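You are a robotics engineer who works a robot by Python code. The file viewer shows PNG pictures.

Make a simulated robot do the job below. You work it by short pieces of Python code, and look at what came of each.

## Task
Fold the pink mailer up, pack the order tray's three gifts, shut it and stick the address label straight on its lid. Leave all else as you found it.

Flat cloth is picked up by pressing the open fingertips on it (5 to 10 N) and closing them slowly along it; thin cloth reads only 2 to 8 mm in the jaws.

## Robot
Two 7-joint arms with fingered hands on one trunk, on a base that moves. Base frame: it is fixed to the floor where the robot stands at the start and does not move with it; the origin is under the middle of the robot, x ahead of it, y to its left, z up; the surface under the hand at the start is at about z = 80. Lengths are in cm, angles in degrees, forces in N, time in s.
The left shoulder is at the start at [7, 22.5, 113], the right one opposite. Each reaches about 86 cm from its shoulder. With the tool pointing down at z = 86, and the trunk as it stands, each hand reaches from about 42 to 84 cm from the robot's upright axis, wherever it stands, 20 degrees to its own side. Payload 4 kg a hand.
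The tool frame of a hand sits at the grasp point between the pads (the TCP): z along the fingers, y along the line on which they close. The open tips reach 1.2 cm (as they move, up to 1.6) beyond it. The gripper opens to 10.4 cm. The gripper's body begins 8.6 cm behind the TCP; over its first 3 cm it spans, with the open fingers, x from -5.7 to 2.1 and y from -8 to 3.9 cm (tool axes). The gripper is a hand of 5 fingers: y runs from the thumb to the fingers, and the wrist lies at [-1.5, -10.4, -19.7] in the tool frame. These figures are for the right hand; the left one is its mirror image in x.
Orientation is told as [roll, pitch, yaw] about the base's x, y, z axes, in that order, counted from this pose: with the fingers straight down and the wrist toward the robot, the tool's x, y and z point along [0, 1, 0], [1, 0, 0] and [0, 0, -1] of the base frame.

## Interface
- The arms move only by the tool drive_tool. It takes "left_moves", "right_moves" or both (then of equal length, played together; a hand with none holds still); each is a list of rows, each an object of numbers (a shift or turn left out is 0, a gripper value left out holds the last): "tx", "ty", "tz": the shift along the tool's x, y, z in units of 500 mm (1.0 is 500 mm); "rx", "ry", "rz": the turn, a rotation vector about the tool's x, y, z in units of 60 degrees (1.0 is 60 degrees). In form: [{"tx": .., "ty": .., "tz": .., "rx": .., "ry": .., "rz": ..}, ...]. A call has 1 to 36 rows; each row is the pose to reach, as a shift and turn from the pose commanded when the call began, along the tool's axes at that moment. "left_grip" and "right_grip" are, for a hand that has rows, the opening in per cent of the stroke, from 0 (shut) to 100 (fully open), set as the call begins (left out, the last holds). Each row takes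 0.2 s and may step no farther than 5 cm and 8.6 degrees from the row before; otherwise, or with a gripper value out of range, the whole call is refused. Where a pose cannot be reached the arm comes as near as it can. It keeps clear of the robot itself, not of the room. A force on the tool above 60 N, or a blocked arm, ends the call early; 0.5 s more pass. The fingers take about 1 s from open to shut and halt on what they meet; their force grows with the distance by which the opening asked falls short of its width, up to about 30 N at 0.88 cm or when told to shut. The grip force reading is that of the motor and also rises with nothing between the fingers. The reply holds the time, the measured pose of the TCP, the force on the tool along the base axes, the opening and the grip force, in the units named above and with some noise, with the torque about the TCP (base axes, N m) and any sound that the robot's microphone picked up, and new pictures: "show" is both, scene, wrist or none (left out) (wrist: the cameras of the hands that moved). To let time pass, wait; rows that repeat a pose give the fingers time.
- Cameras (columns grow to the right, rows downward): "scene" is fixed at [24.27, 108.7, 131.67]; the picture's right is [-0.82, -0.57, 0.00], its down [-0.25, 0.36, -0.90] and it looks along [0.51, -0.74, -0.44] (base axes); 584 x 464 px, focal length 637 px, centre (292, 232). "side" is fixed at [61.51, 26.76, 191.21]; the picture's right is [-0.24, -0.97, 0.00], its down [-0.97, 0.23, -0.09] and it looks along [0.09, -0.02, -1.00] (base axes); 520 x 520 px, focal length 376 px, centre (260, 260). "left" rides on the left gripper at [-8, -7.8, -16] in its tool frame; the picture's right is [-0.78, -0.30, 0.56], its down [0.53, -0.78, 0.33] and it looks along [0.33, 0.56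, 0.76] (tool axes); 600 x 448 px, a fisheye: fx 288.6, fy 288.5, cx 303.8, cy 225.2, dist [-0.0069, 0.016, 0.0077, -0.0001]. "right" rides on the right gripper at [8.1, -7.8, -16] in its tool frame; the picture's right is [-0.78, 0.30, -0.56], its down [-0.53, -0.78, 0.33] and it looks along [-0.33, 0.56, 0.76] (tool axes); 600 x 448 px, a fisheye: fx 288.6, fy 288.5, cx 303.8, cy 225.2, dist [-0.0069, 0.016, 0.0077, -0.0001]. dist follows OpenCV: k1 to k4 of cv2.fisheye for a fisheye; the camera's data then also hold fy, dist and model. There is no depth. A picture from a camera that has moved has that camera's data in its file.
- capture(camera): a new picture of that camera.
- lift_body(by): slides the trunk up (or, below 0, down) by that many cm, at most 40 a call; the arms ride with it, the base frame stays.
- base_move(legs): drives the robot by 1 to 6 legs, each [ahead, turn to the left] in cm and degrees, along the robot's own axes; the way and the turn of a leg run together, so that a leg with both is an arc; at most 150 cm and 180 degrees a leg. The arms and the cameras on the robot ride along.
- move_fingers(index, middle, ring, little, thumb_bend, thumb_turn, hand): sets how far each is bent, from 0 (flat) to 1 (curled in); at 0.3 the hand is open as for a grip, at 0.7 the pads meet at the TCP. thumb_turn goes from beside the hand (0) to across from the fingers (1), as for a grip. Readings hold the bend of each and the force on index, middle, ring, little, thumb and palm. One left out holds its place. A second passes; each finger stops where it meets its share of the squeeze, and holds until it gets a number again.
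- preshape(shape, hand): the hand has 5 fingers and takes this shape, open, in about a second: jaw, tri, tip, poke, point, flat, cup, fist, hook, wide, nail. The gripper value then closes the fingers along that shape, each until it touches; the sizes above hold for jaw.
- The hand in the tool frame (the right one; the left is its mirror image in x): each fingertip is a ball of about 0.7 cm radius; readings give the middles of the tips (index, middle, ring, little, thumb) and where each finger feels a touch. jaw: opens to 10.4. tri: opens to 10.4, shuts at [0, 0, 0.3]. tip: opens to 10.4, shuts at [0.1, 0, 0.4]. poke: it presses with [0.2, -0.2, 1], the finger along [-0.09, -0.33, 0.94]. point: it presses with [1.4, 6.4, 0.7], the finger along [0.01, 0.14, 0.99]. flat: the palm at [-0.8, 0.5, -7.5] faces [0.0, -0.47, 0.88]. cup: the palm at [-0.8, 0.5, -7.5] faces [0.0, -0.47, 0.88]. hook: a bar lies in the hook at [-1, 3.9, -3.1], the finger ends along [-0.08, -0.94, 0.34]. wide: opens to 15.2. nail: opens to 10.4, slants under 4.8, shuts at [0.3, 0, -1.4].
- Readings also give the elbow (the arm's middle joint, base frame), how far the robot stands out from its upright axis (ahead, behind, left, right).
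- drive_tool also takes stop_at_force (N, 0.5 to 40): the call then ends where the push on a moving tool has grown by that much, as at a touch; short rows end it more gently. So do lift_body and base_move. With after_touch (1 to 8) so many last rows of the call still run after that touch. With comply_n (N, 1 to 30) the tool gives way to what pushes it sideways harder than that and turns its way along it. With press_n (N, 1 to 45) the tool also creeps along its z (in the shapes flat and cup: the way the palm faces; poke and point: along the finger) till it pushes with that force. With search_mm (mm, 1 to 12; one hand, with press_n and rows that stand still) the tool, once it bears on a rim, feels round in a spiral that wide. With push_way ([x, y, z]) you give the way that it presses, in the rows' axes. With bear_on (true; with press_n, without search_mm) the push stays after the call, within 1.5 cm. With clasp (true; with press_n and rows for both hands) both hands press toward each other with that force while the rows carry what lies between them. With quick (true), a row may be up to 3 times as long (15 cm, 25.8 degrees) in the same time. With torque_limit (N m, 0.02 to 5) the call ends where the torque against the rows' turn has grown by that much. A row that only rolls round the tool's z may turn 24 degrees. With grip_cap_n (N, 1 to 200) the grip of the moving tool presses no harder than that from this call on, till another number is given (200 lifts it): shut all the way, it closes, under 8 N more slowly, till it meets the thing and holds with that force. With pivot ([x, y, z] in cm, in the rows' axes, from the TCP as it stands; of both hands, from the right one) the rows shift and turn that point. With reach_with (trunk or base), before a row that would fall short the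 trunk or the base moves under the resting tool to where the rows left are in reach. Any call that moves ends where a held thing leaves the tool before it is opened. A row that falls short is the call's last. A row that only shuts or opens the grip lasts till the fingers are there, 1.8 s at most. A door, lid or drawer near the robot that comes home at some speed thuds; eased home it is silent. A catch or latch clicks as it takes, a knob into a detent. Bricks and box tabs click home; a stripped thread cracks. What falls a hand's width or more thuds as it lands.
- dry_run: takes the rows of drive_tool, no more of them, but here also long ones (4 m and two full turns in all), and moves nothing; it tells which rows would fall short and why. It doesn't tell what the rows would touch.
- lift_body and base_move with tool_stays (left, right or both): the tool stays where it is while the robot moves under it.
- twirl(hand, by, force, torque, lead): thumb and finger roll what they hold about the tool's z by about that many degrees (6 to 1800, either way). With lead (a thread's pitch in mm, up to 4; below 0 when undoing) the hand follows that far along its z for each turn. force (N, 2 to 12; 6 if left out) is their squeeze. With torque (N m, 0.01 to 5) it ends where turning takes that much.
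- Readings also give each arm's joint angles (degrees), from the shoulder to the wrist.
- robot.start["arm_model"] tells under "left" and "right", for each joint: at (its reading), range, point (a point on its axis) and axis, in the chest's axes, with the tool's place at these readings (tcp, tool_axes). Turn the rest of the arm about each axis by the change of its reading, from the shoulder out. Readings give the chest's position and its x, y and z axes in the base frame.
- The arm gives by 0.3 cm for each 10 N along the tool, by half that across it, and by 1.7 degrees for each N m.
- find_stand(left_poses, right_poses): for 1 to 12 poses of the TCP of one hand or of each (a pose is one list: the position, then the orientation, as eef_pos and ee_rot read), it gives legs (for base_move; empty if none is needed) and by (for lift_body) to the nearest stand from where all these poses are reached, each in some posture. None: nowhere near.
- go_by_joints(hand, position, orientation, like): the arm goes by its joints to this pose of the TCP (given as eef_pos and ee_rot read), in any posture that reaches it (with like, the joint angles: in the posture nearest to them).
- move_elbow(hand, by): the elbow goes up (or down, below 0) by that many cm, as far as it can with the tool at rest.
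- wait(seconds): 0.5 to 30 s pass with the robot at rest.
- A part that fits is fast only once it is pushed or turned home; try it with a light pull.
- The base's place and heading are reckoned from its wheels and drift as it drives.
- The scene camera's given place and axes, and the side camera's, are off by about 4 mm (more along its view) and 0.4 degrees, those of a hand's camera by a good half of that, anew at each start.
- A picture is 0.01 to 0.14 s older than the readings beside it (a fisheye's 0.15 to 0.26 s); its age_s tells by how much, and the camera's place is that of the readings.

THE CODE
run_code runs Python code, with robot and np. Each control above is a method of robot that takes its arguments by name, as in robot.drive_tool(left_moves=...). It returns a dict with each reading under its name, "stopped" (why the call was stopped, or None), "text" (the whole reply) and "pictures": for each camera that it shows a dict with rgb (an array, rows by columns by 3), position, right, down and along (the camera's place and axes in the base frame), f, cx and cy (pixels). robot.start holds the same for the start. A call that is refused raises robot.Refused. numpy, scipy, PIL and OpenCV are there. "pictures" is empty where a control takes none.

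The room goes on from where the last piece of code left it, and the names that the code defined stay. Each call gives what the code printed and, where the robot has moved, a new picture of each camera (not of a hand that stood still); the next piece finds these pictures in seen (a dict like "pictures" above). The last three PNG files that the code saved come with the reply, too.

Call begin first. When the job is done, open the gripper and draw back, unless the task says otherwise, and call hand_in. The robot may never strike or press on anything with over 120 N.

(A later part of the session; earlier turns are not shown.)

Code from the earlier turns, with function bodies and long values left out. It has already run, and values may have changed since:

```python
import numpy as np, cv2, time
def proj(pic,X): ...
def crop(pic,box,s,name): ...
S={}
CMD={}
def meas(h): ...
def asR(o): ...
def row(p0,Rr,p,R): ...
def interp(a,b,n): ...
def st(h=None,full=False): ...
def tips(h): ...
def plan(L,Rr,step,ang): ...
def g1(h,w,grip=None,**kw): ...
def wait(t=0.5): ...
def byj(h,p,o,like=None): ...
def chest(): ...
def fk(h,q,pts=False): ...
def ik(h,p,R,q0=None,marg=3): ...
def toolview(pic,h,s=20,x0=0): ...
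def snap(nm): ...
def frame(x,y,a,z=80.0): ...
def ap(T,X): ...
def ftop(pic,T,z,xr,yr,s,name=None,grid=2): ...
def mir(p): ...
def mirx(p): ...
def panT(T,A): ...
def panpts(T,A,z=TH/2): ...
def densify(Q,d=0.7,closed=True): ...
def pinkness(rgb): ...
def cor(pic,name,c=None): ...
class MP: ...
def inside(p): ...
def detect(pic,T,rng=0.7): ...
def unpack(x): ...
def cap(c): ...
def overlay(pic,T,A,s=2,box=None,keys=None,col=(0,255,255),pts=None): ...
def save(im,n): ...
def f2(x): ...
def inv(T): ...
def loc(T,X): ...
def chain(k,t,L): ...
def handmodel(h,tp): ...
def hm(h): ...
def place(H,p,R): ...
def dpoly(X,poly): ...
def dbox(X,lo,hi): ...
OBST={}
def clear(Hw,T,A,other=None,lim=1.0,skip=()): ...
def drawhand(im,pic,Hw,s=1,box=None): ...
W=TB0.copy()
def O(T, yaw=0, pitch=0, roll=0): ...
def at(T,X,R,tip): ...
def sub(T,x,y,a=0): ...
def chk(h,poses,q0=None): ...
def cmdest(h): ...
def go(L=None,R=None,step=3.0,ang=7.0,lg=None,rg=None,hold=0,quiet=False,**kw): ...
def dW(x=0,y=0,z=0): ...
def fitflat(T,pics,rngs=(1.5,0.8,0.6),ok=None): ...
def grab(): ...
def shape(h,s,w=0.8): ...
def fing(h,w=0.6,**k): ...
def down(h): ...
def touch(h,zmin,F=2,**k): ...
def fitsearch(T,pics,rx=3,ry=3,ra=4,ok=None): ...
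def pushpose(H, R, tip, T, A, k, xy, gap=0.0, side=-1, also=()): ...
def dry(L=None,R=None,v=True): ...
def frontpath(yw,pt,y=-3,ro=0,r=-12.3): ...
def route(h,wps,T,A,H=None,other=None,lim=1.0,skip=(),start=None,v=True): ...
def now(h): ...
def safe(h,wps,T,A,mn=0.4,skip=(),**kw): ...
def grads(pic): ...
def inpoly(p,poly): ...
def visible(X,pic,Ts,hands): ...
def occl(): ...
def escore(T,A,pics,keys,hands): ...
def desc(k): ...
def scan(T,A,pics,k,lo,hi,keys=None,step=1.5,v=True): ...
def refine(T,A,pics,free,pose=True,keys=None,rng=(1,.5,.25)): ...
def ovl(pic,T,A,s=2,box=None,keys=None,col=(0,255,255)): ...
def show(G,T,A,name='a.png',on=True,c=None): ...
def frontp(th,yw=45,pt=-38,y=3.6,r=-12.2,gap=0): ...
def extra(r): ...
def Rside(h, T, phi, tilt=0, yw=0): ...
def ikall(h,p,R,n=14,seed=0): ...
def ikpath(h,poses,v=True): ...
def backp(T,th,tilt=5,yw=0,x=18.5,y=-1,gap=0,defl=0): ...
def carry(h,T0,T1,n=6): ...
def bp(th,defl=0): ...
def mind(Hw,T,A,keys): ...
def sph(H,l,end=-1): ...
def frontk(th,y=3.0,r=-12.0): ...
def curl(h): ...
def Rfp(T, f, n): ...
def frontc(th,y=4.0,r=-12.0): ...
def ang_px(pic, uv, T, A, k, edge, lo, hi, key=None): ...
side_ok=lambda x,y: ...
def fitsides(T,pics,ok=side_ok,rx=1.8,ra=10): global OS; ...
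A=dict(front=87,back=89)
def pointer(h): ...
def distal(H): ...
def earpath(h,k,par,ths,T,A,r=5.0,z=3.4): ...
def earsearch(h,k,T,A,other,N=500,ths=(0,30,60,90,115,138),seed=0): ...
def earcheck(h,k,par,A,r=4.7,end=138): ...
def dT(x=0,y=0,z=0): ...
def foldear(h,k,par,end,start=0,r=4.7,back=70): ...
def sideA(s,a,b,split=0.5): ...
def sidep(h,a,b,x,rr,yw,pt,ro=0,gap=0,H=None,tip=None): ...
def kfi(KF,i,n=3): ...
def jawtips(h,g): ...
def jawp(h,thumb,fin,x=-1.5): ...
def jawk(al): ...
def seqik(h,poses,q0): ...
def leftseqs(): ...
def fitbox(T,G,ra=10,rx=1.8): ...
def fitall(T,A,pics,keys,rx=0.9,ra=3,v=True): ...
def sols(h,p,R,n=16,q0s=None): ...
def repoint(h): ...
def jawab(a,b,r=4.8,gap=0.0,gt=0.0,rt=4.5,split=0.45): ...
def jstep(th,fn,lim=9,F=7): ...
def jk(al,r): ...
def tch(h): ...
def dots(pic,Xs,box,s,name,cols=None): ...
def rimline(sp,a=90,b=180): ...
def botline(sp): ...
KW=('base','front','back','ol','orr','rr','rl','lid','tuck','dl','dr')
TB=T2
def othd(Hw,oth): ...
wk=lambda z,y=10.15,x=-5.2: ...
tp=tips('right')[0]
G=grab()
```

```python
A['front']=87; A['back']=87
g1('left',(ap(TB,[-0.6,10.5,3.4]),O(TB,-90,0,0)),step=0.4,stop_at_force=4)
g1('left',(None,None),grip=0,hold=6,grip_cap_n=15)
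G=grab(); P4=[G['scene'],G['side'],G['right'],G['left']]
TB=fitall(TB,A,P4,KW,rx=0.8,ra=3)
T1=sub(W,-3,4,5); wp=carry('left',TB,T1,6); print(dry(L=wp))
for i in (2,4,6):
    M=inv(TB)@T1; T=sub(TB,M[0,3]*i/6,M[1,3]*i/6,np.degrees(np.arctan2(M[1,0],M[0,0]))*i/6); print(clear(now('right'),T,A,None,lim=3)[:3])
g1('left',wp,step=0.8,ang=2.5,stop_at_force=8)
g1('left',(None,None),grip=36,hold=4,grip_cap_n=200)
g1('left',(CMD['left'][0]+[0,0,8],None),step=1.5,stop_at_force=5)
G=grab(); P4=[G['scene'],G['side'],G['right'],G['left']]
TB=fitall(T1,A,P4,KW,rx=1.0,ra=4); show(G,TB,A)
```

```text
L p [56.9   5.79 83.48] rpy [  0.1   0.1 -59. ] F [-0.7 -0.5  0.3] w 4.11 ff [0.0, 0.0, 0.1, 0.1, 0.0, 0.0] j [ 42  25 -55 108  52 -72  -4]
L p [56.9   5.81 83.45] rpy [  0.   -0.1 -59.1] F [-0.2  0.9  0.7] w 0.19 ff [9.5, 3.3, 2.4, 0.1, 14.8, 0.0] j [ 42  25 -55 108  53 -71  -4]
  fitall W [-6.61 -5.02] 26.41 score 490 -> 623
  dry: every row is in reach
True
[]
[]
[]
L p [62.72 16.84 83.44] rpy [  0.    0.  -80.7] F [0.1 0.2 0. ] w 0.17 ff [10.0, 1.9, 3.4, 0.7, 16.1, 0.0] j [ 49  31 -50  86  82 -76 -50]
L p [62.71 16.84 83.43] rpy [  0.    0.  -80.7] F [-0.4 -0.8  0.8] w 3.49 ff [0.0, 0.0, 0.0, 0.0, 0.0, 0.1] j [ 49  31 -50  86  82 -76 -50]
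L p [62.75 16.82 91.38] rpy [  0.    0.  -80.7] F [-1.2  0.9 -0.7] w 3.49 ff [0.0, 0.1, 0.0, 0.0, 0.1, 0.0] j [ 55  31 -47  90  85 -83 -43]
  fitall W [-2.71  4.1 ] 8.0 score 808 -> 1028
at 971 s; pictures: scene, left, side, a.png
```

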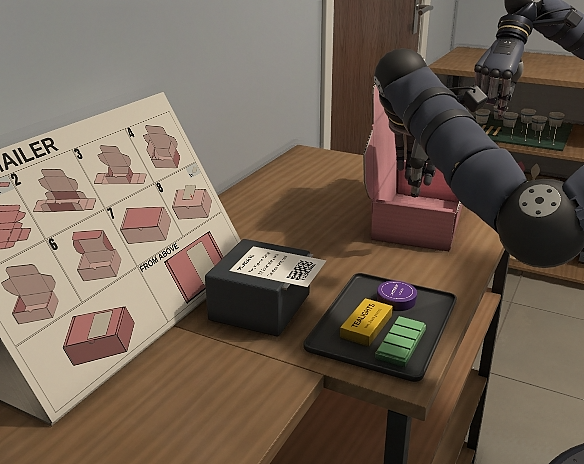

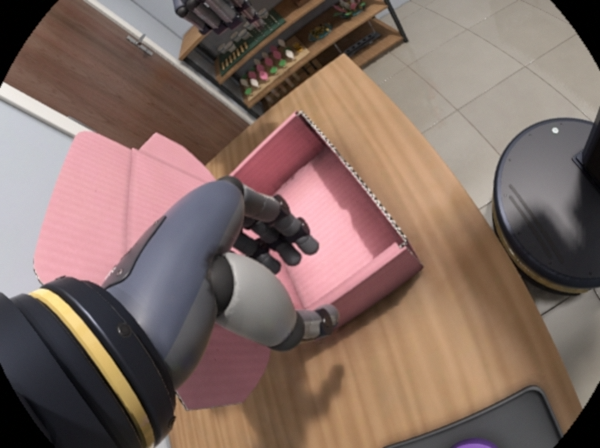

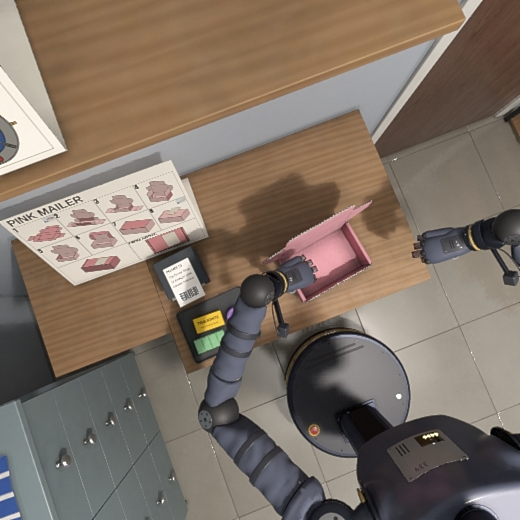

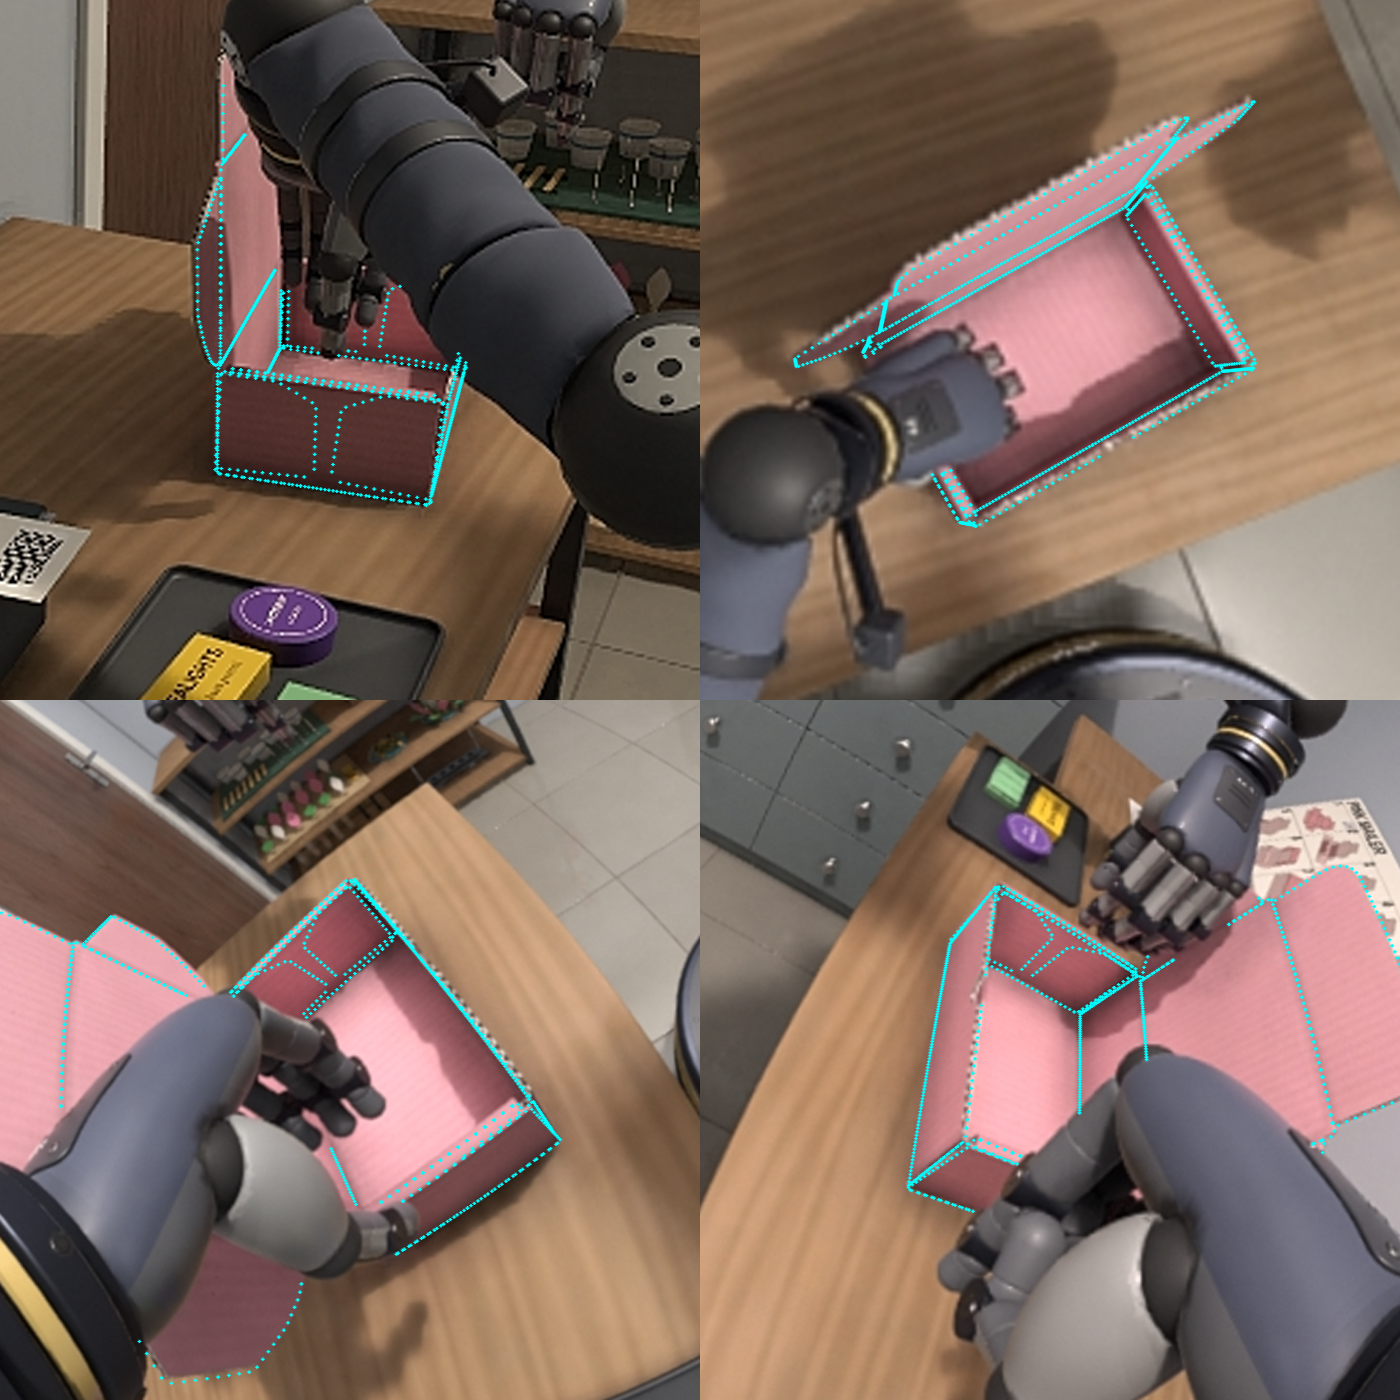

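```python
G0=G
safe('left',[(ap(W,[-8,22,16]),O(W,-60,0,0)),(ap(W,[-7,36,13]),O(W,-45,5,0))],TB,A,step=2.5,grip=70)
wait(0.5); Ga=cap('left')
safe('left',[(ap(W,[-5,50,14]),O(W,0,8,0))],TB,A,step=2.5)
wait(0.5); G=grab(); Gb=G['left']
print(loc(W,Ga['position']),loc(W,Gb['position']))
ims=[ftop(pc,W,z,(-18,2),(28,51),30) for pc,z in ((Ga,3),(Gb,3),(G['scene'],3))]
save(np.hstack(ims),'a.png'); save(np.hstack([Ga['rgb'],Gb['rgb']]),'b.png')
```

```text
route l {}
L p [57.25 38.28 92.83] rpy [ -0.3   4.9 -37.5] F [ 0.9 -0.1  0.4] w 7.4 ff [0.0, 0.1, 0.0, 0.0, 0.1, 0.1] j [ 42  64 -34 105  82 -74 -16]
  route l {}
L p [57.34 52.55 94.1 ] rpy [0.  7.9 8.1] F [ 0.1  0.5 -0.1] w 7.4 ff [0.0, 0.0, 0.0, 0.0, 0.1, 0.0] j [ 40  72 -31  98  69 -74  18]
[-17.19  34.76  29.41] [-10.43  41.88  30.89]
at 977 s; pictures: scene, left, side, b.png
```

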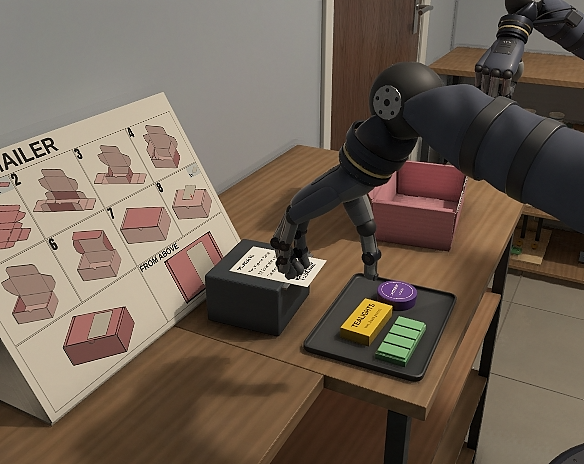

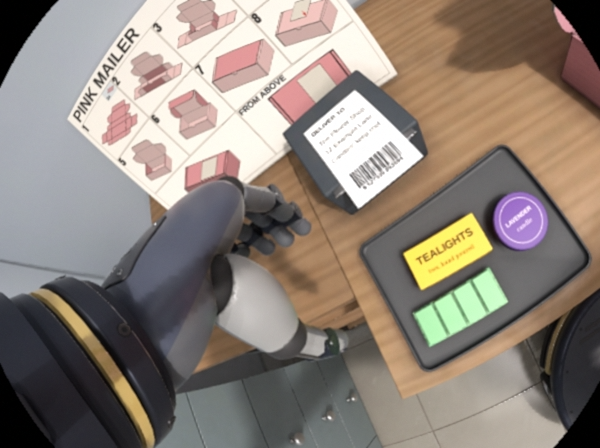

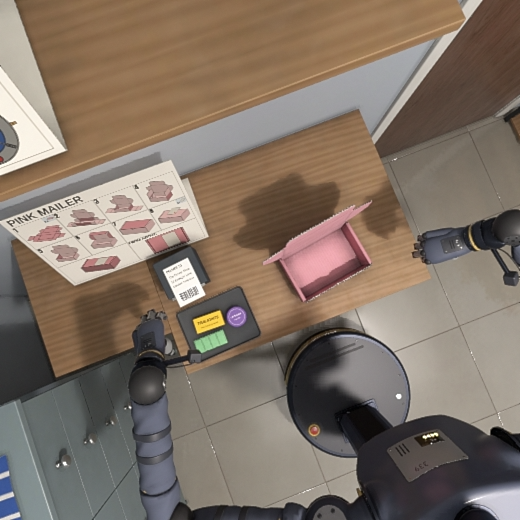

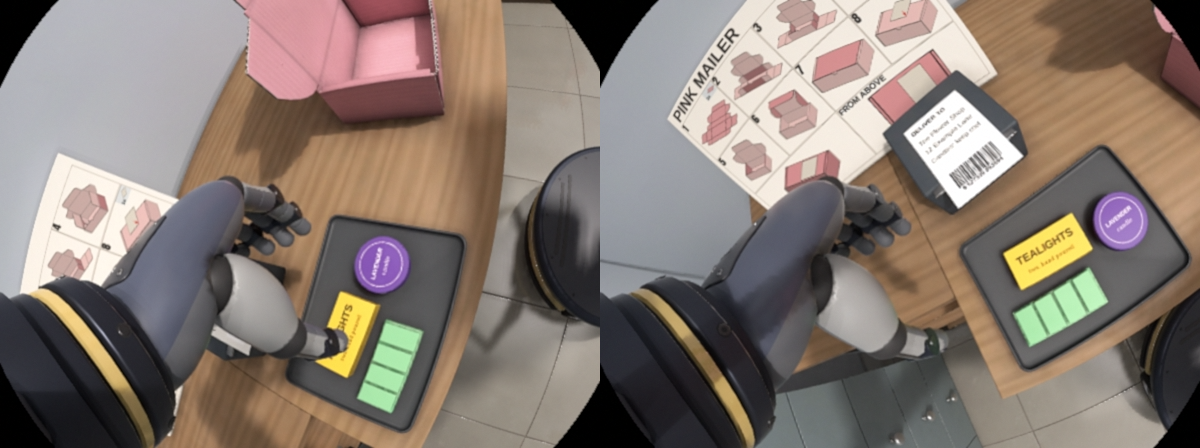

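```python
print(type(ims[0]), getattr(ims[0],'shape',None))
def rect(pc,T,z,xr,yr,s,grid=2):
    # rows: x from high to low, columns: y from high to low
    xs=np.arange(xr[1],xr[0],-1/s); ys=np.arange(yr[1],yr[0],-1/s); X,Y=np.meshgrid(xs,ys,indexing='ij')
    u=proj(pc,ap(T,np.c_[X.ravel(),Y.ravel(),np.full(X.size,z)])).astype(np.float32).reshape(X.shape+(2,))
    im=cv2.remap(pc['rgb'],u[...,0],u[...,1],cv2.INTER_CUBIC).copy()
    if grid:
        ov=im.copy()
        for x in np.arange(np.ceil(xr[0]/grid)*grid,xr[1],grid):
            r=int(round((xr[1]-x)*s)); cv2.line(ov,(0,r),(im.shape[1],r),(0,255,255),1); cv2.putText(im,'%g'%x,(2,r-2),0,0.4,(255,255,255),1); cv2.putText(ov,'%g'%x,(2,r-2),0,0.4,(255,255,255),1)
        for y in np.arange(np.ceil(yr[0]/grid)*grid,yr[1],grid):
            c=int(round((yr[1]-y)*s)); cv2.line(ov,(c,0),(c,im.shape[0]),(0,255,255),1); cv2.putText(im,'%g'%y,(c+2,12),0,0.4,(255,255,255),1); cv2.putText(ov,'%g'%y,(c+2,12),0,0.4,(255,255,255),1)
        im=cv2.addWeighted(im,0.7,ov,0.3,0)
    return im
ims=[rect(pc,W,3,(-18,2),(28,51),30) for pc in (Ga,Gb,G['scene'],G['side'])]
save(np.vstack([np.hstack(ims[:2]),np.hstack(ims[2:])]),'g.png')
crop(G['scene'],(320,260,450,380),8,'h.png')
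```

```text
<class 'numpy.ndarray'> (600, 690, 3)
at 977 s; pictures: g.png, h.png
```

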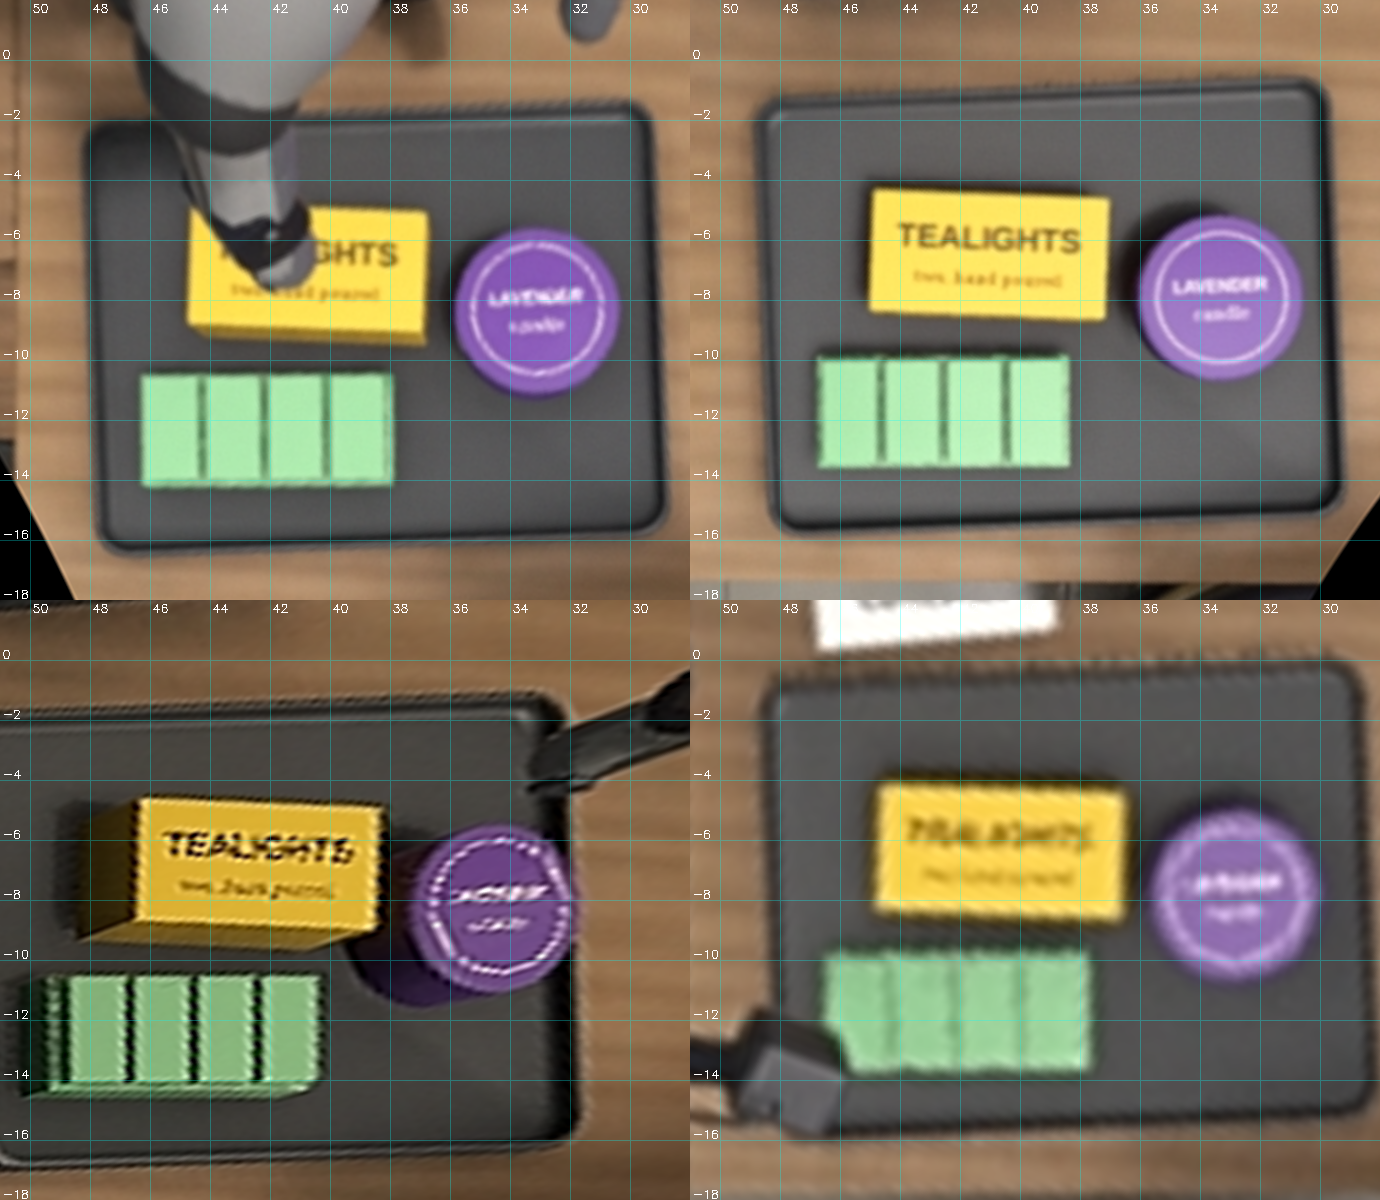

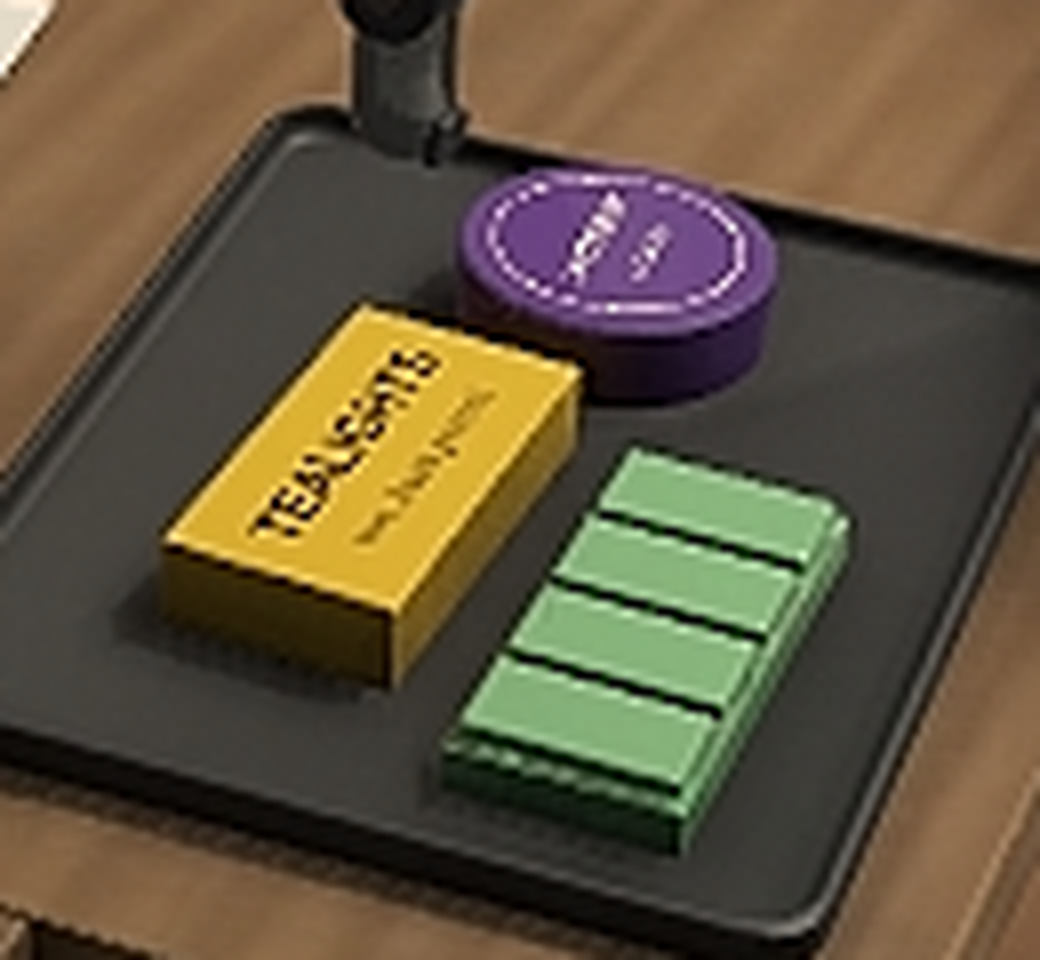

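```python
def gmask(im,k):
    r,g,b=[im[...,i].astype(float) for i in range(3)]
    return {'tin':(b>g*1.25)&(r>g*1.05)&(b>105),'tea':(r>175)&(g>135)&(b<g*0.62)&(g>r*0.76),'wax':(g>r*1.12)&(g>b*1.12)&(g>135)}[k]
def gift(pc,k,z,T=None,xr=(-18,2),yr=(28,51),s=20,v=True):
    T=W if T is None else T
    im=rect(pc,T,z,xr,yr,s,grid=0); m=gmask(im,k).astype(np.uint8); m=cv2.morphologyEx(m,cv2.MORPH_CLOSE,np.ones((13,13),np.uint8))
    cs,_=cv2.findContours(m,cv2.RETR_EXTERNAL,cv2.CHAIN_APPROX_NONE); c=max(cs,key=cv2.contourArea)[:,0,:].astype(np.float32)
    P=np.c_[xr[1]-c[:,1]/s,yr[1]-c[:,0]/s].astype(np.float32); (cx,cy),(w,h),a=cv2.minAreaRect(P)
    if w<h: w,h,a=h,w,a+90
    a=(a+45)%180-45
    if v: print('  ',k,'c',round(cx,2),round(cy,2),'size',round(w,2),round(h,2),'long axis',round(a,1))
    return np.array([cx,cy]),w,h,a
GZ={'tin':2.15,'tea':1.9,'wax':1.35}
for k in GZ:
    for pc in (Gb,G['side'],G['scene']): gift(pc,k,GZ[k])
```

```text
tin c -7.88 33.0 size 5.75 5.7 long axis 0.0
   tin c -7.9 32.85 size 5.7 5.7 long axis 90.0
   tin c -7.88 33.2 size 5.55 5.4 long axis 0.0
   tea c -6.33 41.0 size 8.17 4.25 long axis 87.8
   tea c -6.4 40.84 size 8.21 4.24 long axis 88.2
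   tea c -6.27 40.89 size 8.13 4.2 long axis 87.7
   wax c -11.8 42.6 size 8.92 3.95 long axis 90.4
   wax c -11.84 42.4 size 9.01 4.02 long axis 90.5
   wax c -11.83 42.65 size 9.2 3.95 long axis 90.0
at 977 s; pictures: none, as the robot has not moved
```

```python
OBST.pop('gifts',None); TRAY=OBST.pop('tray')
Rt=O(W,-8,0,0); ct=np.array([-7.88,33.0])
gp=lambda c,z,R,tx=0.25:(ap(W,[c[0],c[1],z])-R@np.array([tx,0,0]),R)
safe('left',[gp(ct,11,Rt),gp(ct,4.5,Rt)],TB,A,step=2,grip=72,stop_at_force=4)
wait(0.5); pc=cap('left'); c,_,_,_=gift(pc,'tin',2.15,xr=(-13,-3),yr=(28,38))
print(loc(W,tips('left')).round(2))
im=rect(pc,W,2.15,(-16,0),(27,43),45); save(im,'g.png')
```

```text
route l {}
L p [56.68 34.92 84.54] rpy [ 0.1  0.  -0.2] F [ 0.   0.2 -0.8] w 7.53 ff [0.0, 0.1, 0.1, 0.0, 0.0, 0.0] j [ 29  62 -41 119  41 -65  41]
   tin c -8.09 32.6 size 5.49 5.2 long axis -18.4
[[ -3.82  31.62   4.07]
 [ -3.57  33.29   4.25]
 [ -3.16  34.93   4.49]
 [ -3.21  36.33   5.89]
 [-12.53  33.41   4.21]]
at 987 s; pictures: scene, left, side, g.png
```

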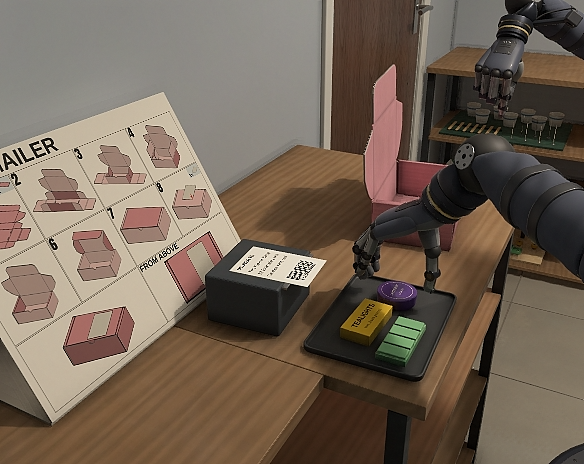

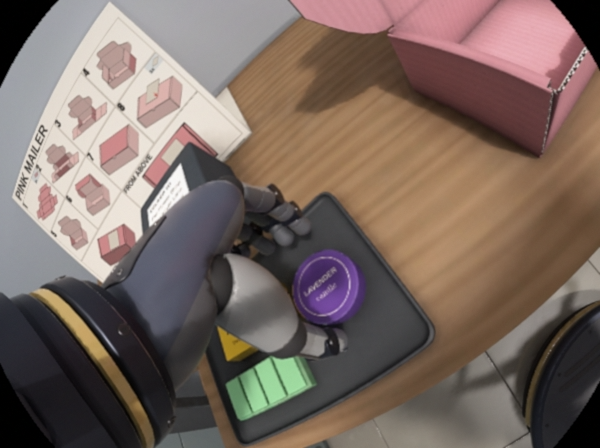

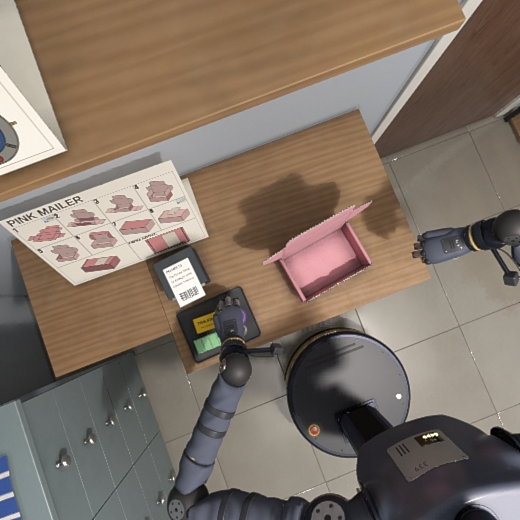

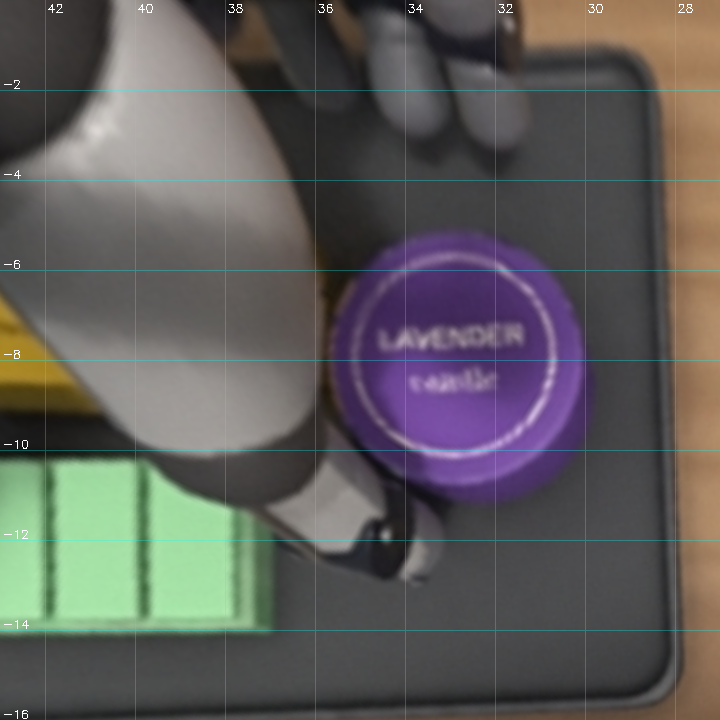

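```python
def tchW(h,T=None):
    T=W if T is None else T; p,R=meas(h); f=S[h+'_finger forces']
    return [None if (t is None or f[i]<0.3) else loc(T,p+R@np.array(t)).round(1).tolist() for i,t in enumerate(S[h+'_touch'])]
r=g1('left',gp([-7.9,32.9],1.3,Rt),step=0.3,stop_at_force=2); print(tchW('left'))
zt=meas('left')[0][2]-80; assert zt<2.05
g1('left',(CMD['left'][0]+[0,0,0.12],None),quiet=True)
r=g1('left',(None,None),grip=0,hold=8,grip_cap_n=9); print(tchW('left'))
r=g1('left',(CMD['left'][0]+[0,0,4],None),step=0.8); wait(1.0); print(S['left_mean force'],tchW('left'))
```

```text
>> stopped in row 11 (left hand): the force on the tool changed by as much as was asked
L p [56.91 34.86 81.54] rpy [ 0.1 -0.1 -0.2] F [-0.2  0.   1.3] w 7.58 ff [0.0, 1.6, 0.0, 0.0, 0.0, 0.1] j [ 26  61 -42 116  38 -62  41]
[None, [-3.4, 32.8, 0.3], None, None, None]
L p [56.89 34.86 81.55] rpy [ 0.1  0.  -0.2] F [ 0.6 -0.3 -0.5] w 4.77 ff [4.4, 3.9, 0.5, 0.0, 8.5, 0.0] j [ 26  61 -42 116  38 -62  41]
[[-5.6, 31.8, 1.2], [-5.2, 33.5, 1.3], [-5.8, 34.7, 1.5], None, [-10.9, 33.1, 1.4]]
L p [56.85 34.82 85.45] rpy [ 0.1  0.1 -0.3] F [ 0.4  0.  -1.4] w 4.77 ff [4.1, 3.8, 0.5, 0.0, 8.4, 0.0] j [ 30  62 -40 120  43 -66  41]
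[-0.11, -0.06, -0.3] [[-5.7, 31.8, 5.2], [-5.3, 33.4, 5.2], [-5.7, 34.8, 5.5], None, [-11.0, 33.1, 5.4]]
at 996 s; pictures: scene, left, side
```

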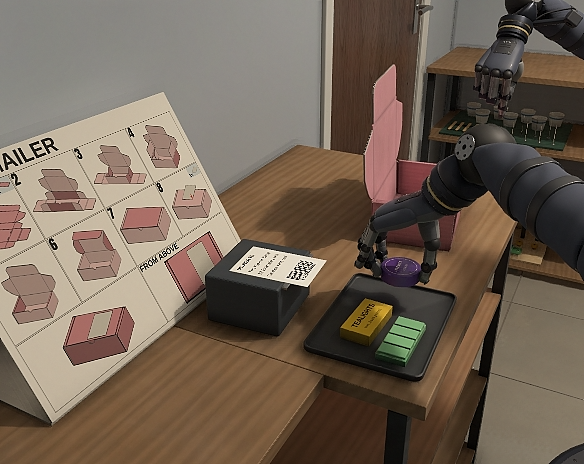

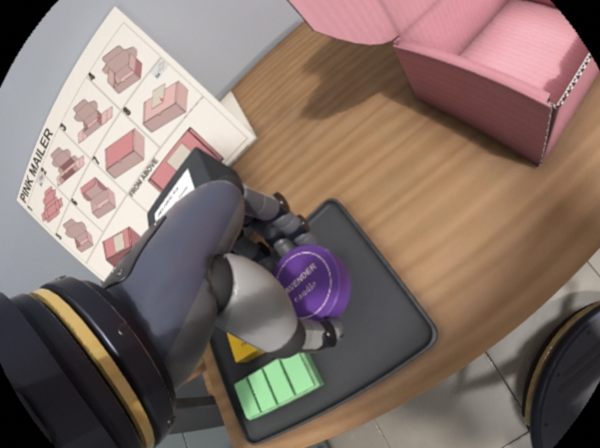

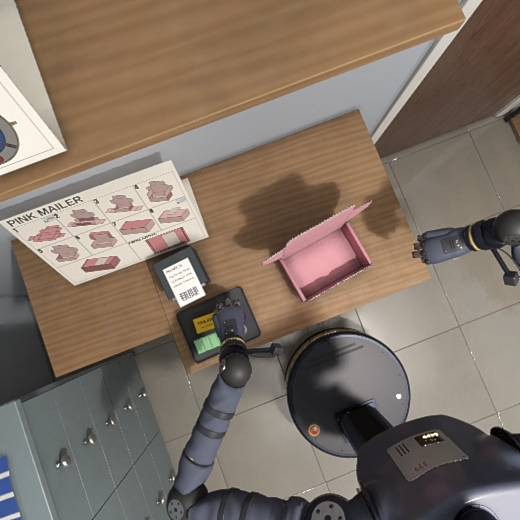

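```python
safe('right',[(ap(W,[-14,-32,17]),O(W,65,0,0))],TB,A,step=2.5)
p,R=meas('left'); off=R.T@(ap(W,[-8.1,32.95,p[2]-80])-p); print(off)
Rp=O(TB,-15,0,0); pp=lambda x,y,z,R=Rp:(ap(TB,[x,y,z])-R@off,R)
print(route('left',[pp(-0.2,-6.0,1.4)],TB,A,H=handmodel('left',jawtips('left',66)),start=pp(-0.2,-6,12),lim=2,skip=('base','table')))
safe('left',[(ap(W,[-9,31,12.5]),None),pp(-2,8,12.5),pp(-0.2,-6.0,12.5)],TB,A,step=2,ang=5,stop_at_force=5)
safe('left',[pp(-0.2,-6.0,3.0)],TB,A,step=1.0,stop_at_force=3)
G=grab(); show(G,TB,A)
```

```text
route r {}
R p [ 59.4  -30.09  97.09] rpy [ 0.  -0.2 72.9] F [0.8 0.8 0.1] w 0.02 ff [0.1, 0.0, 0.0, 0.0, 0.1, 0.0] j [ 19  72  -6 105 104 -82 -46]
[ 0.24 -0.2   0.  ]
  route l {'lid': (0.65, 'mi1', 0), 'ir': (1.25, 'ix1', 0), 'rr': (1.25, 'ix1', 0), 'back': (0.55, 'mi1', 0), 'ebr': (1.6, 'ix1', 0), 'front': (1.59, 'th2', 0), 'orr': (1.85, 'ix1', 0)}
{'lid': (0.65, 'mi1', 0), 'ir': (1.25, 'ix1', 0), 'rr': (1.25, 'ix1', 0), 'back': (0.55, 'mi1', 0), 'ebr': (1.6, 'ix1', 0), 'front': (1.59, 'th2', 0), 'orr': (1.85, 'ix1', 0)}
  route l {}
L p [67.46  1.13 92.68] rpy [0.2 0.1 0.8] F [ 0.  -0.7  0.2] w 4.7 ff [4.3, 4.2, 0.5, 0.0, 8.6, 0.1] j [ 60   4 -61  92  24 -96  57]
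  route l {'back': (0.91, 'li3', 0)}
L p [67.34  1.15 83.25] rpy [-0.3 -0.2  0.9] F [ 0.1  0.2 -0.8] w 4.76 ff [4.2, 4.2, 1.5, 0.1, 8.5, 0.0] j [ 52   5 -66  87  17 -85  60]
at 1019 s; pictures: scene, right, left, side, a.png
```

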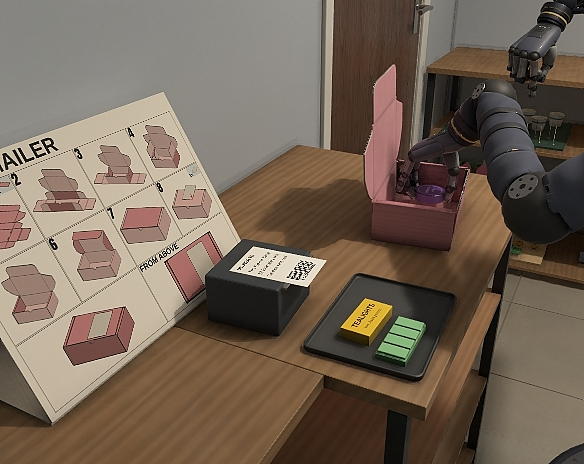

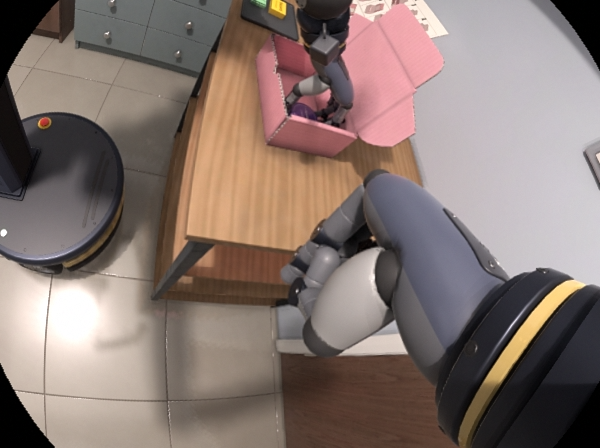

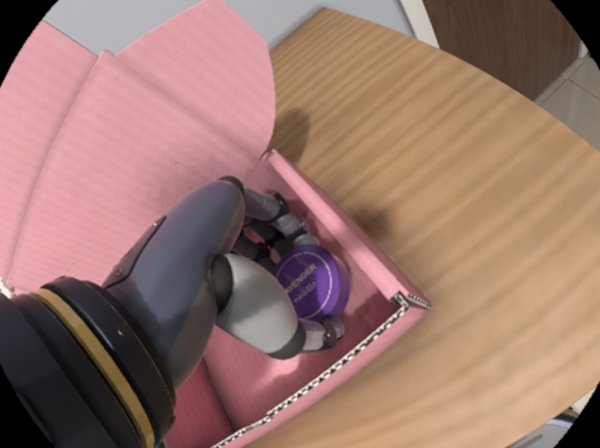

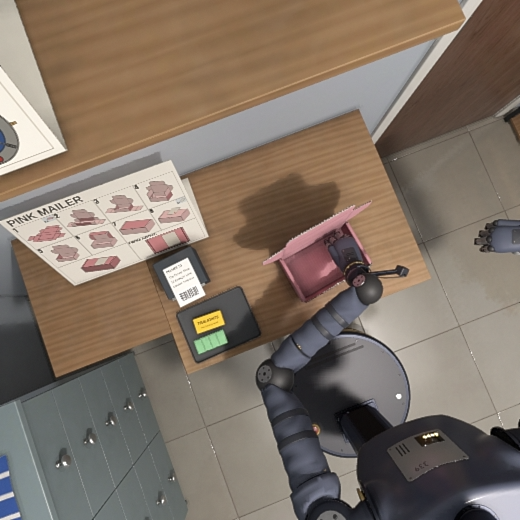

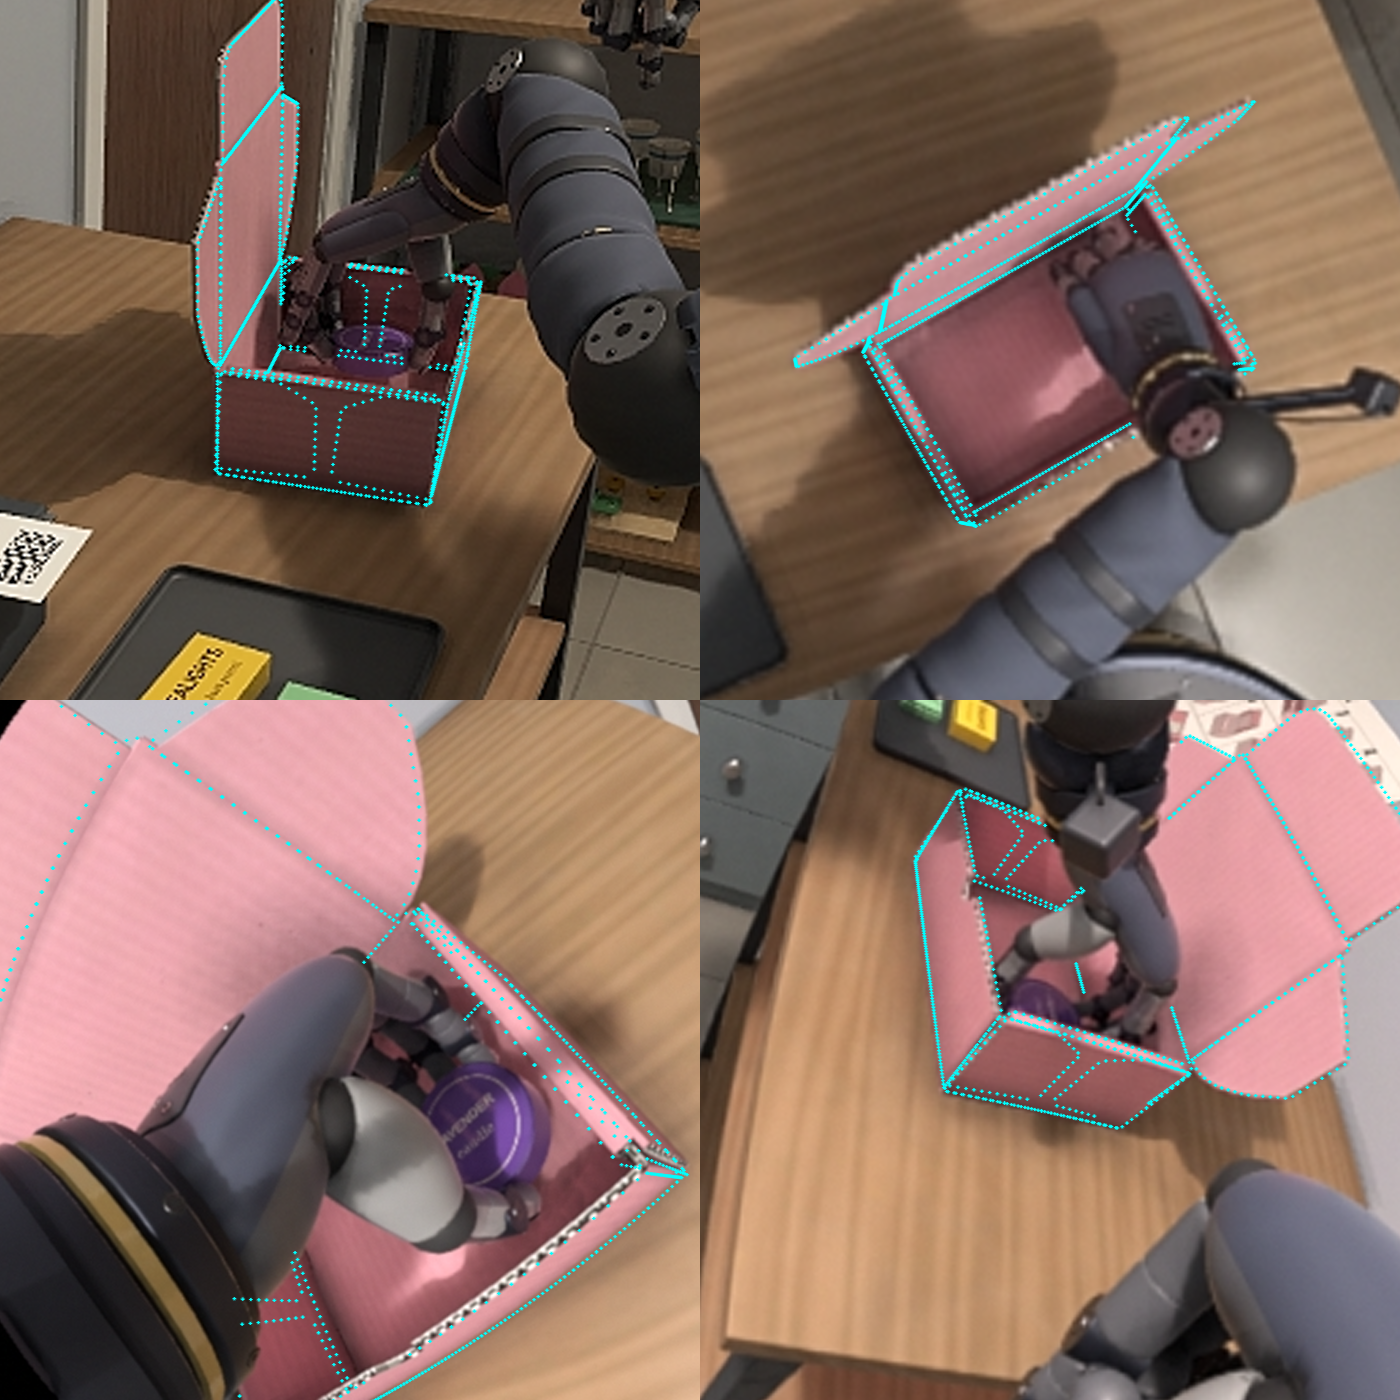

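```python
r=g1('left',pp(-0.5,-6.1,0.9),step=0.2,stop_at_force=1.8); print(tchW('left',TB),loc(TB,meas('left')[0]))
r=g1('left',(None,None),grip=64,hold=5)
r=g1('left',(CMD['left'][0]+[0,0,11],None),step=1.0,stop_at_force=4)
wait(0.5); G=grab()
gift(G['left'],'tin',2.0,T=TB,xr=(-7,7),yr=(-11,11))
Rt=O(W,-92.2,0,0); ct=np.array([-6.33,40.95])
wps=[(ap(TB,[-3,10,14]),O(W,-30,0,0)),(ap(W,[-9,30,14]),O(W,-65,0,0)),gp(ct,12,Rt,0.2),gp(ct,4.5,Rt,0.2)]
print(route('left',wps+[gp(ct,1.6,Rt,0.2)],TB,A,H=handmodel('left',jawtips('left',100)),lim=3)); dry(L=wps)
```

```text
>> stopped in row 11 (left hand): the force on the tool changed by as much as was asked
L p [67.22  1.07 81.43] rpy [-0.3 -0.3  0.9] F [0.8 0.9 1. ] w 4.76 ff [5.6, 4.0, 1.5, 0.0, 8.5, 0.0] j [ 50   5 -67  86  16 -83  60]
[[1.8, -7.4, 0.9], [2.3, -5.8, 1.2], [2.0, -4.4, 1.5], None, [-3.5, -5.5, 1.3]] [-0.35 -6.28  1.43]
L p [67.23  1.05 81.42] rpy [-0.3 -0.2  0.8] F [ 0.2 -0.1 -0.6] w 6.54 ff [0.0, 0.0, 0.0, 0.1, 0.1, 0.0] j [ 50   5 -67  86  16 -83  60]
L p [67.29  0.93 92.49] rpy [0.1 0.1 0.8] F [-0.9 -0.5 -0.1] w 6.54 ff [0.1, 0.0, 0.0, 0.0, 0.1, 0.0] j [ 59   3 -61  92  23 -96  57]
   tin c -0.64 -6.05 size 5.75 5.68 long axis 26.6
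  route l {'lid': (0.56, 'li3', 0), 'dr': (2.32, 'ix3', 0), 'tuck': (2.85, 'mi1', 0), 'dl': (2.58, 'li3', 0), 'printer': (2.63, 'palm', 4), 'table': (0.45, 'mi3', 4)}
{'lid': (0.56, 'li3', 0), 'dr': (2.32, 'ix3', 0), 'tuck': (2.85, 'mi1', 0), 'dl': (2.58, 'li3', 0), 'printer': (2.63, 'palm', 4), 'table': (0.45, 'mi3', 4)}
  dry: every row is in reach
at 1029 s; pictures: scene, left, side
```

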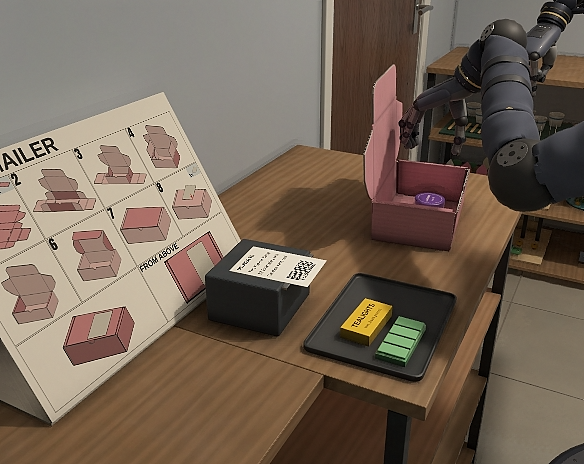

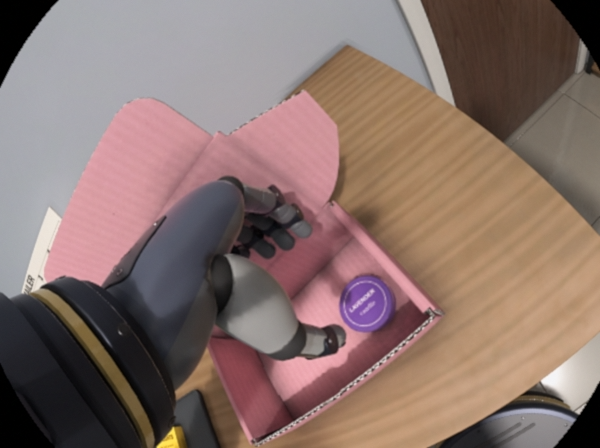

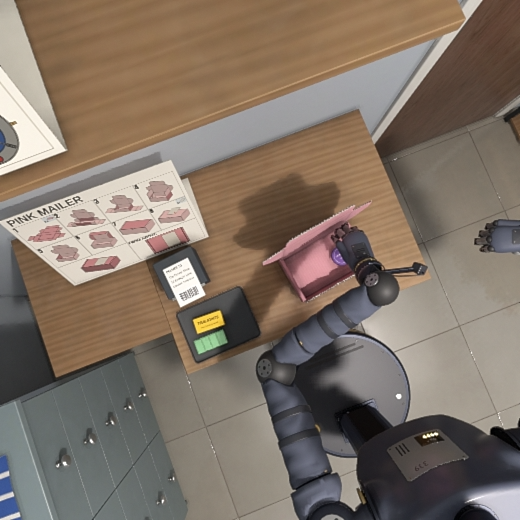

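```python
Gs=G
ims=[rect(pc,W,7.5,(-3,17),(33,52),34) for pc in (Gb,G['scene'],G['side'])]
save(np.hstack(ims),'g.png'); crop(G['scene'],(195,225,340,345),8,'h.png')
```

```text
at 1029 s; pictures: g.png, h.png
```

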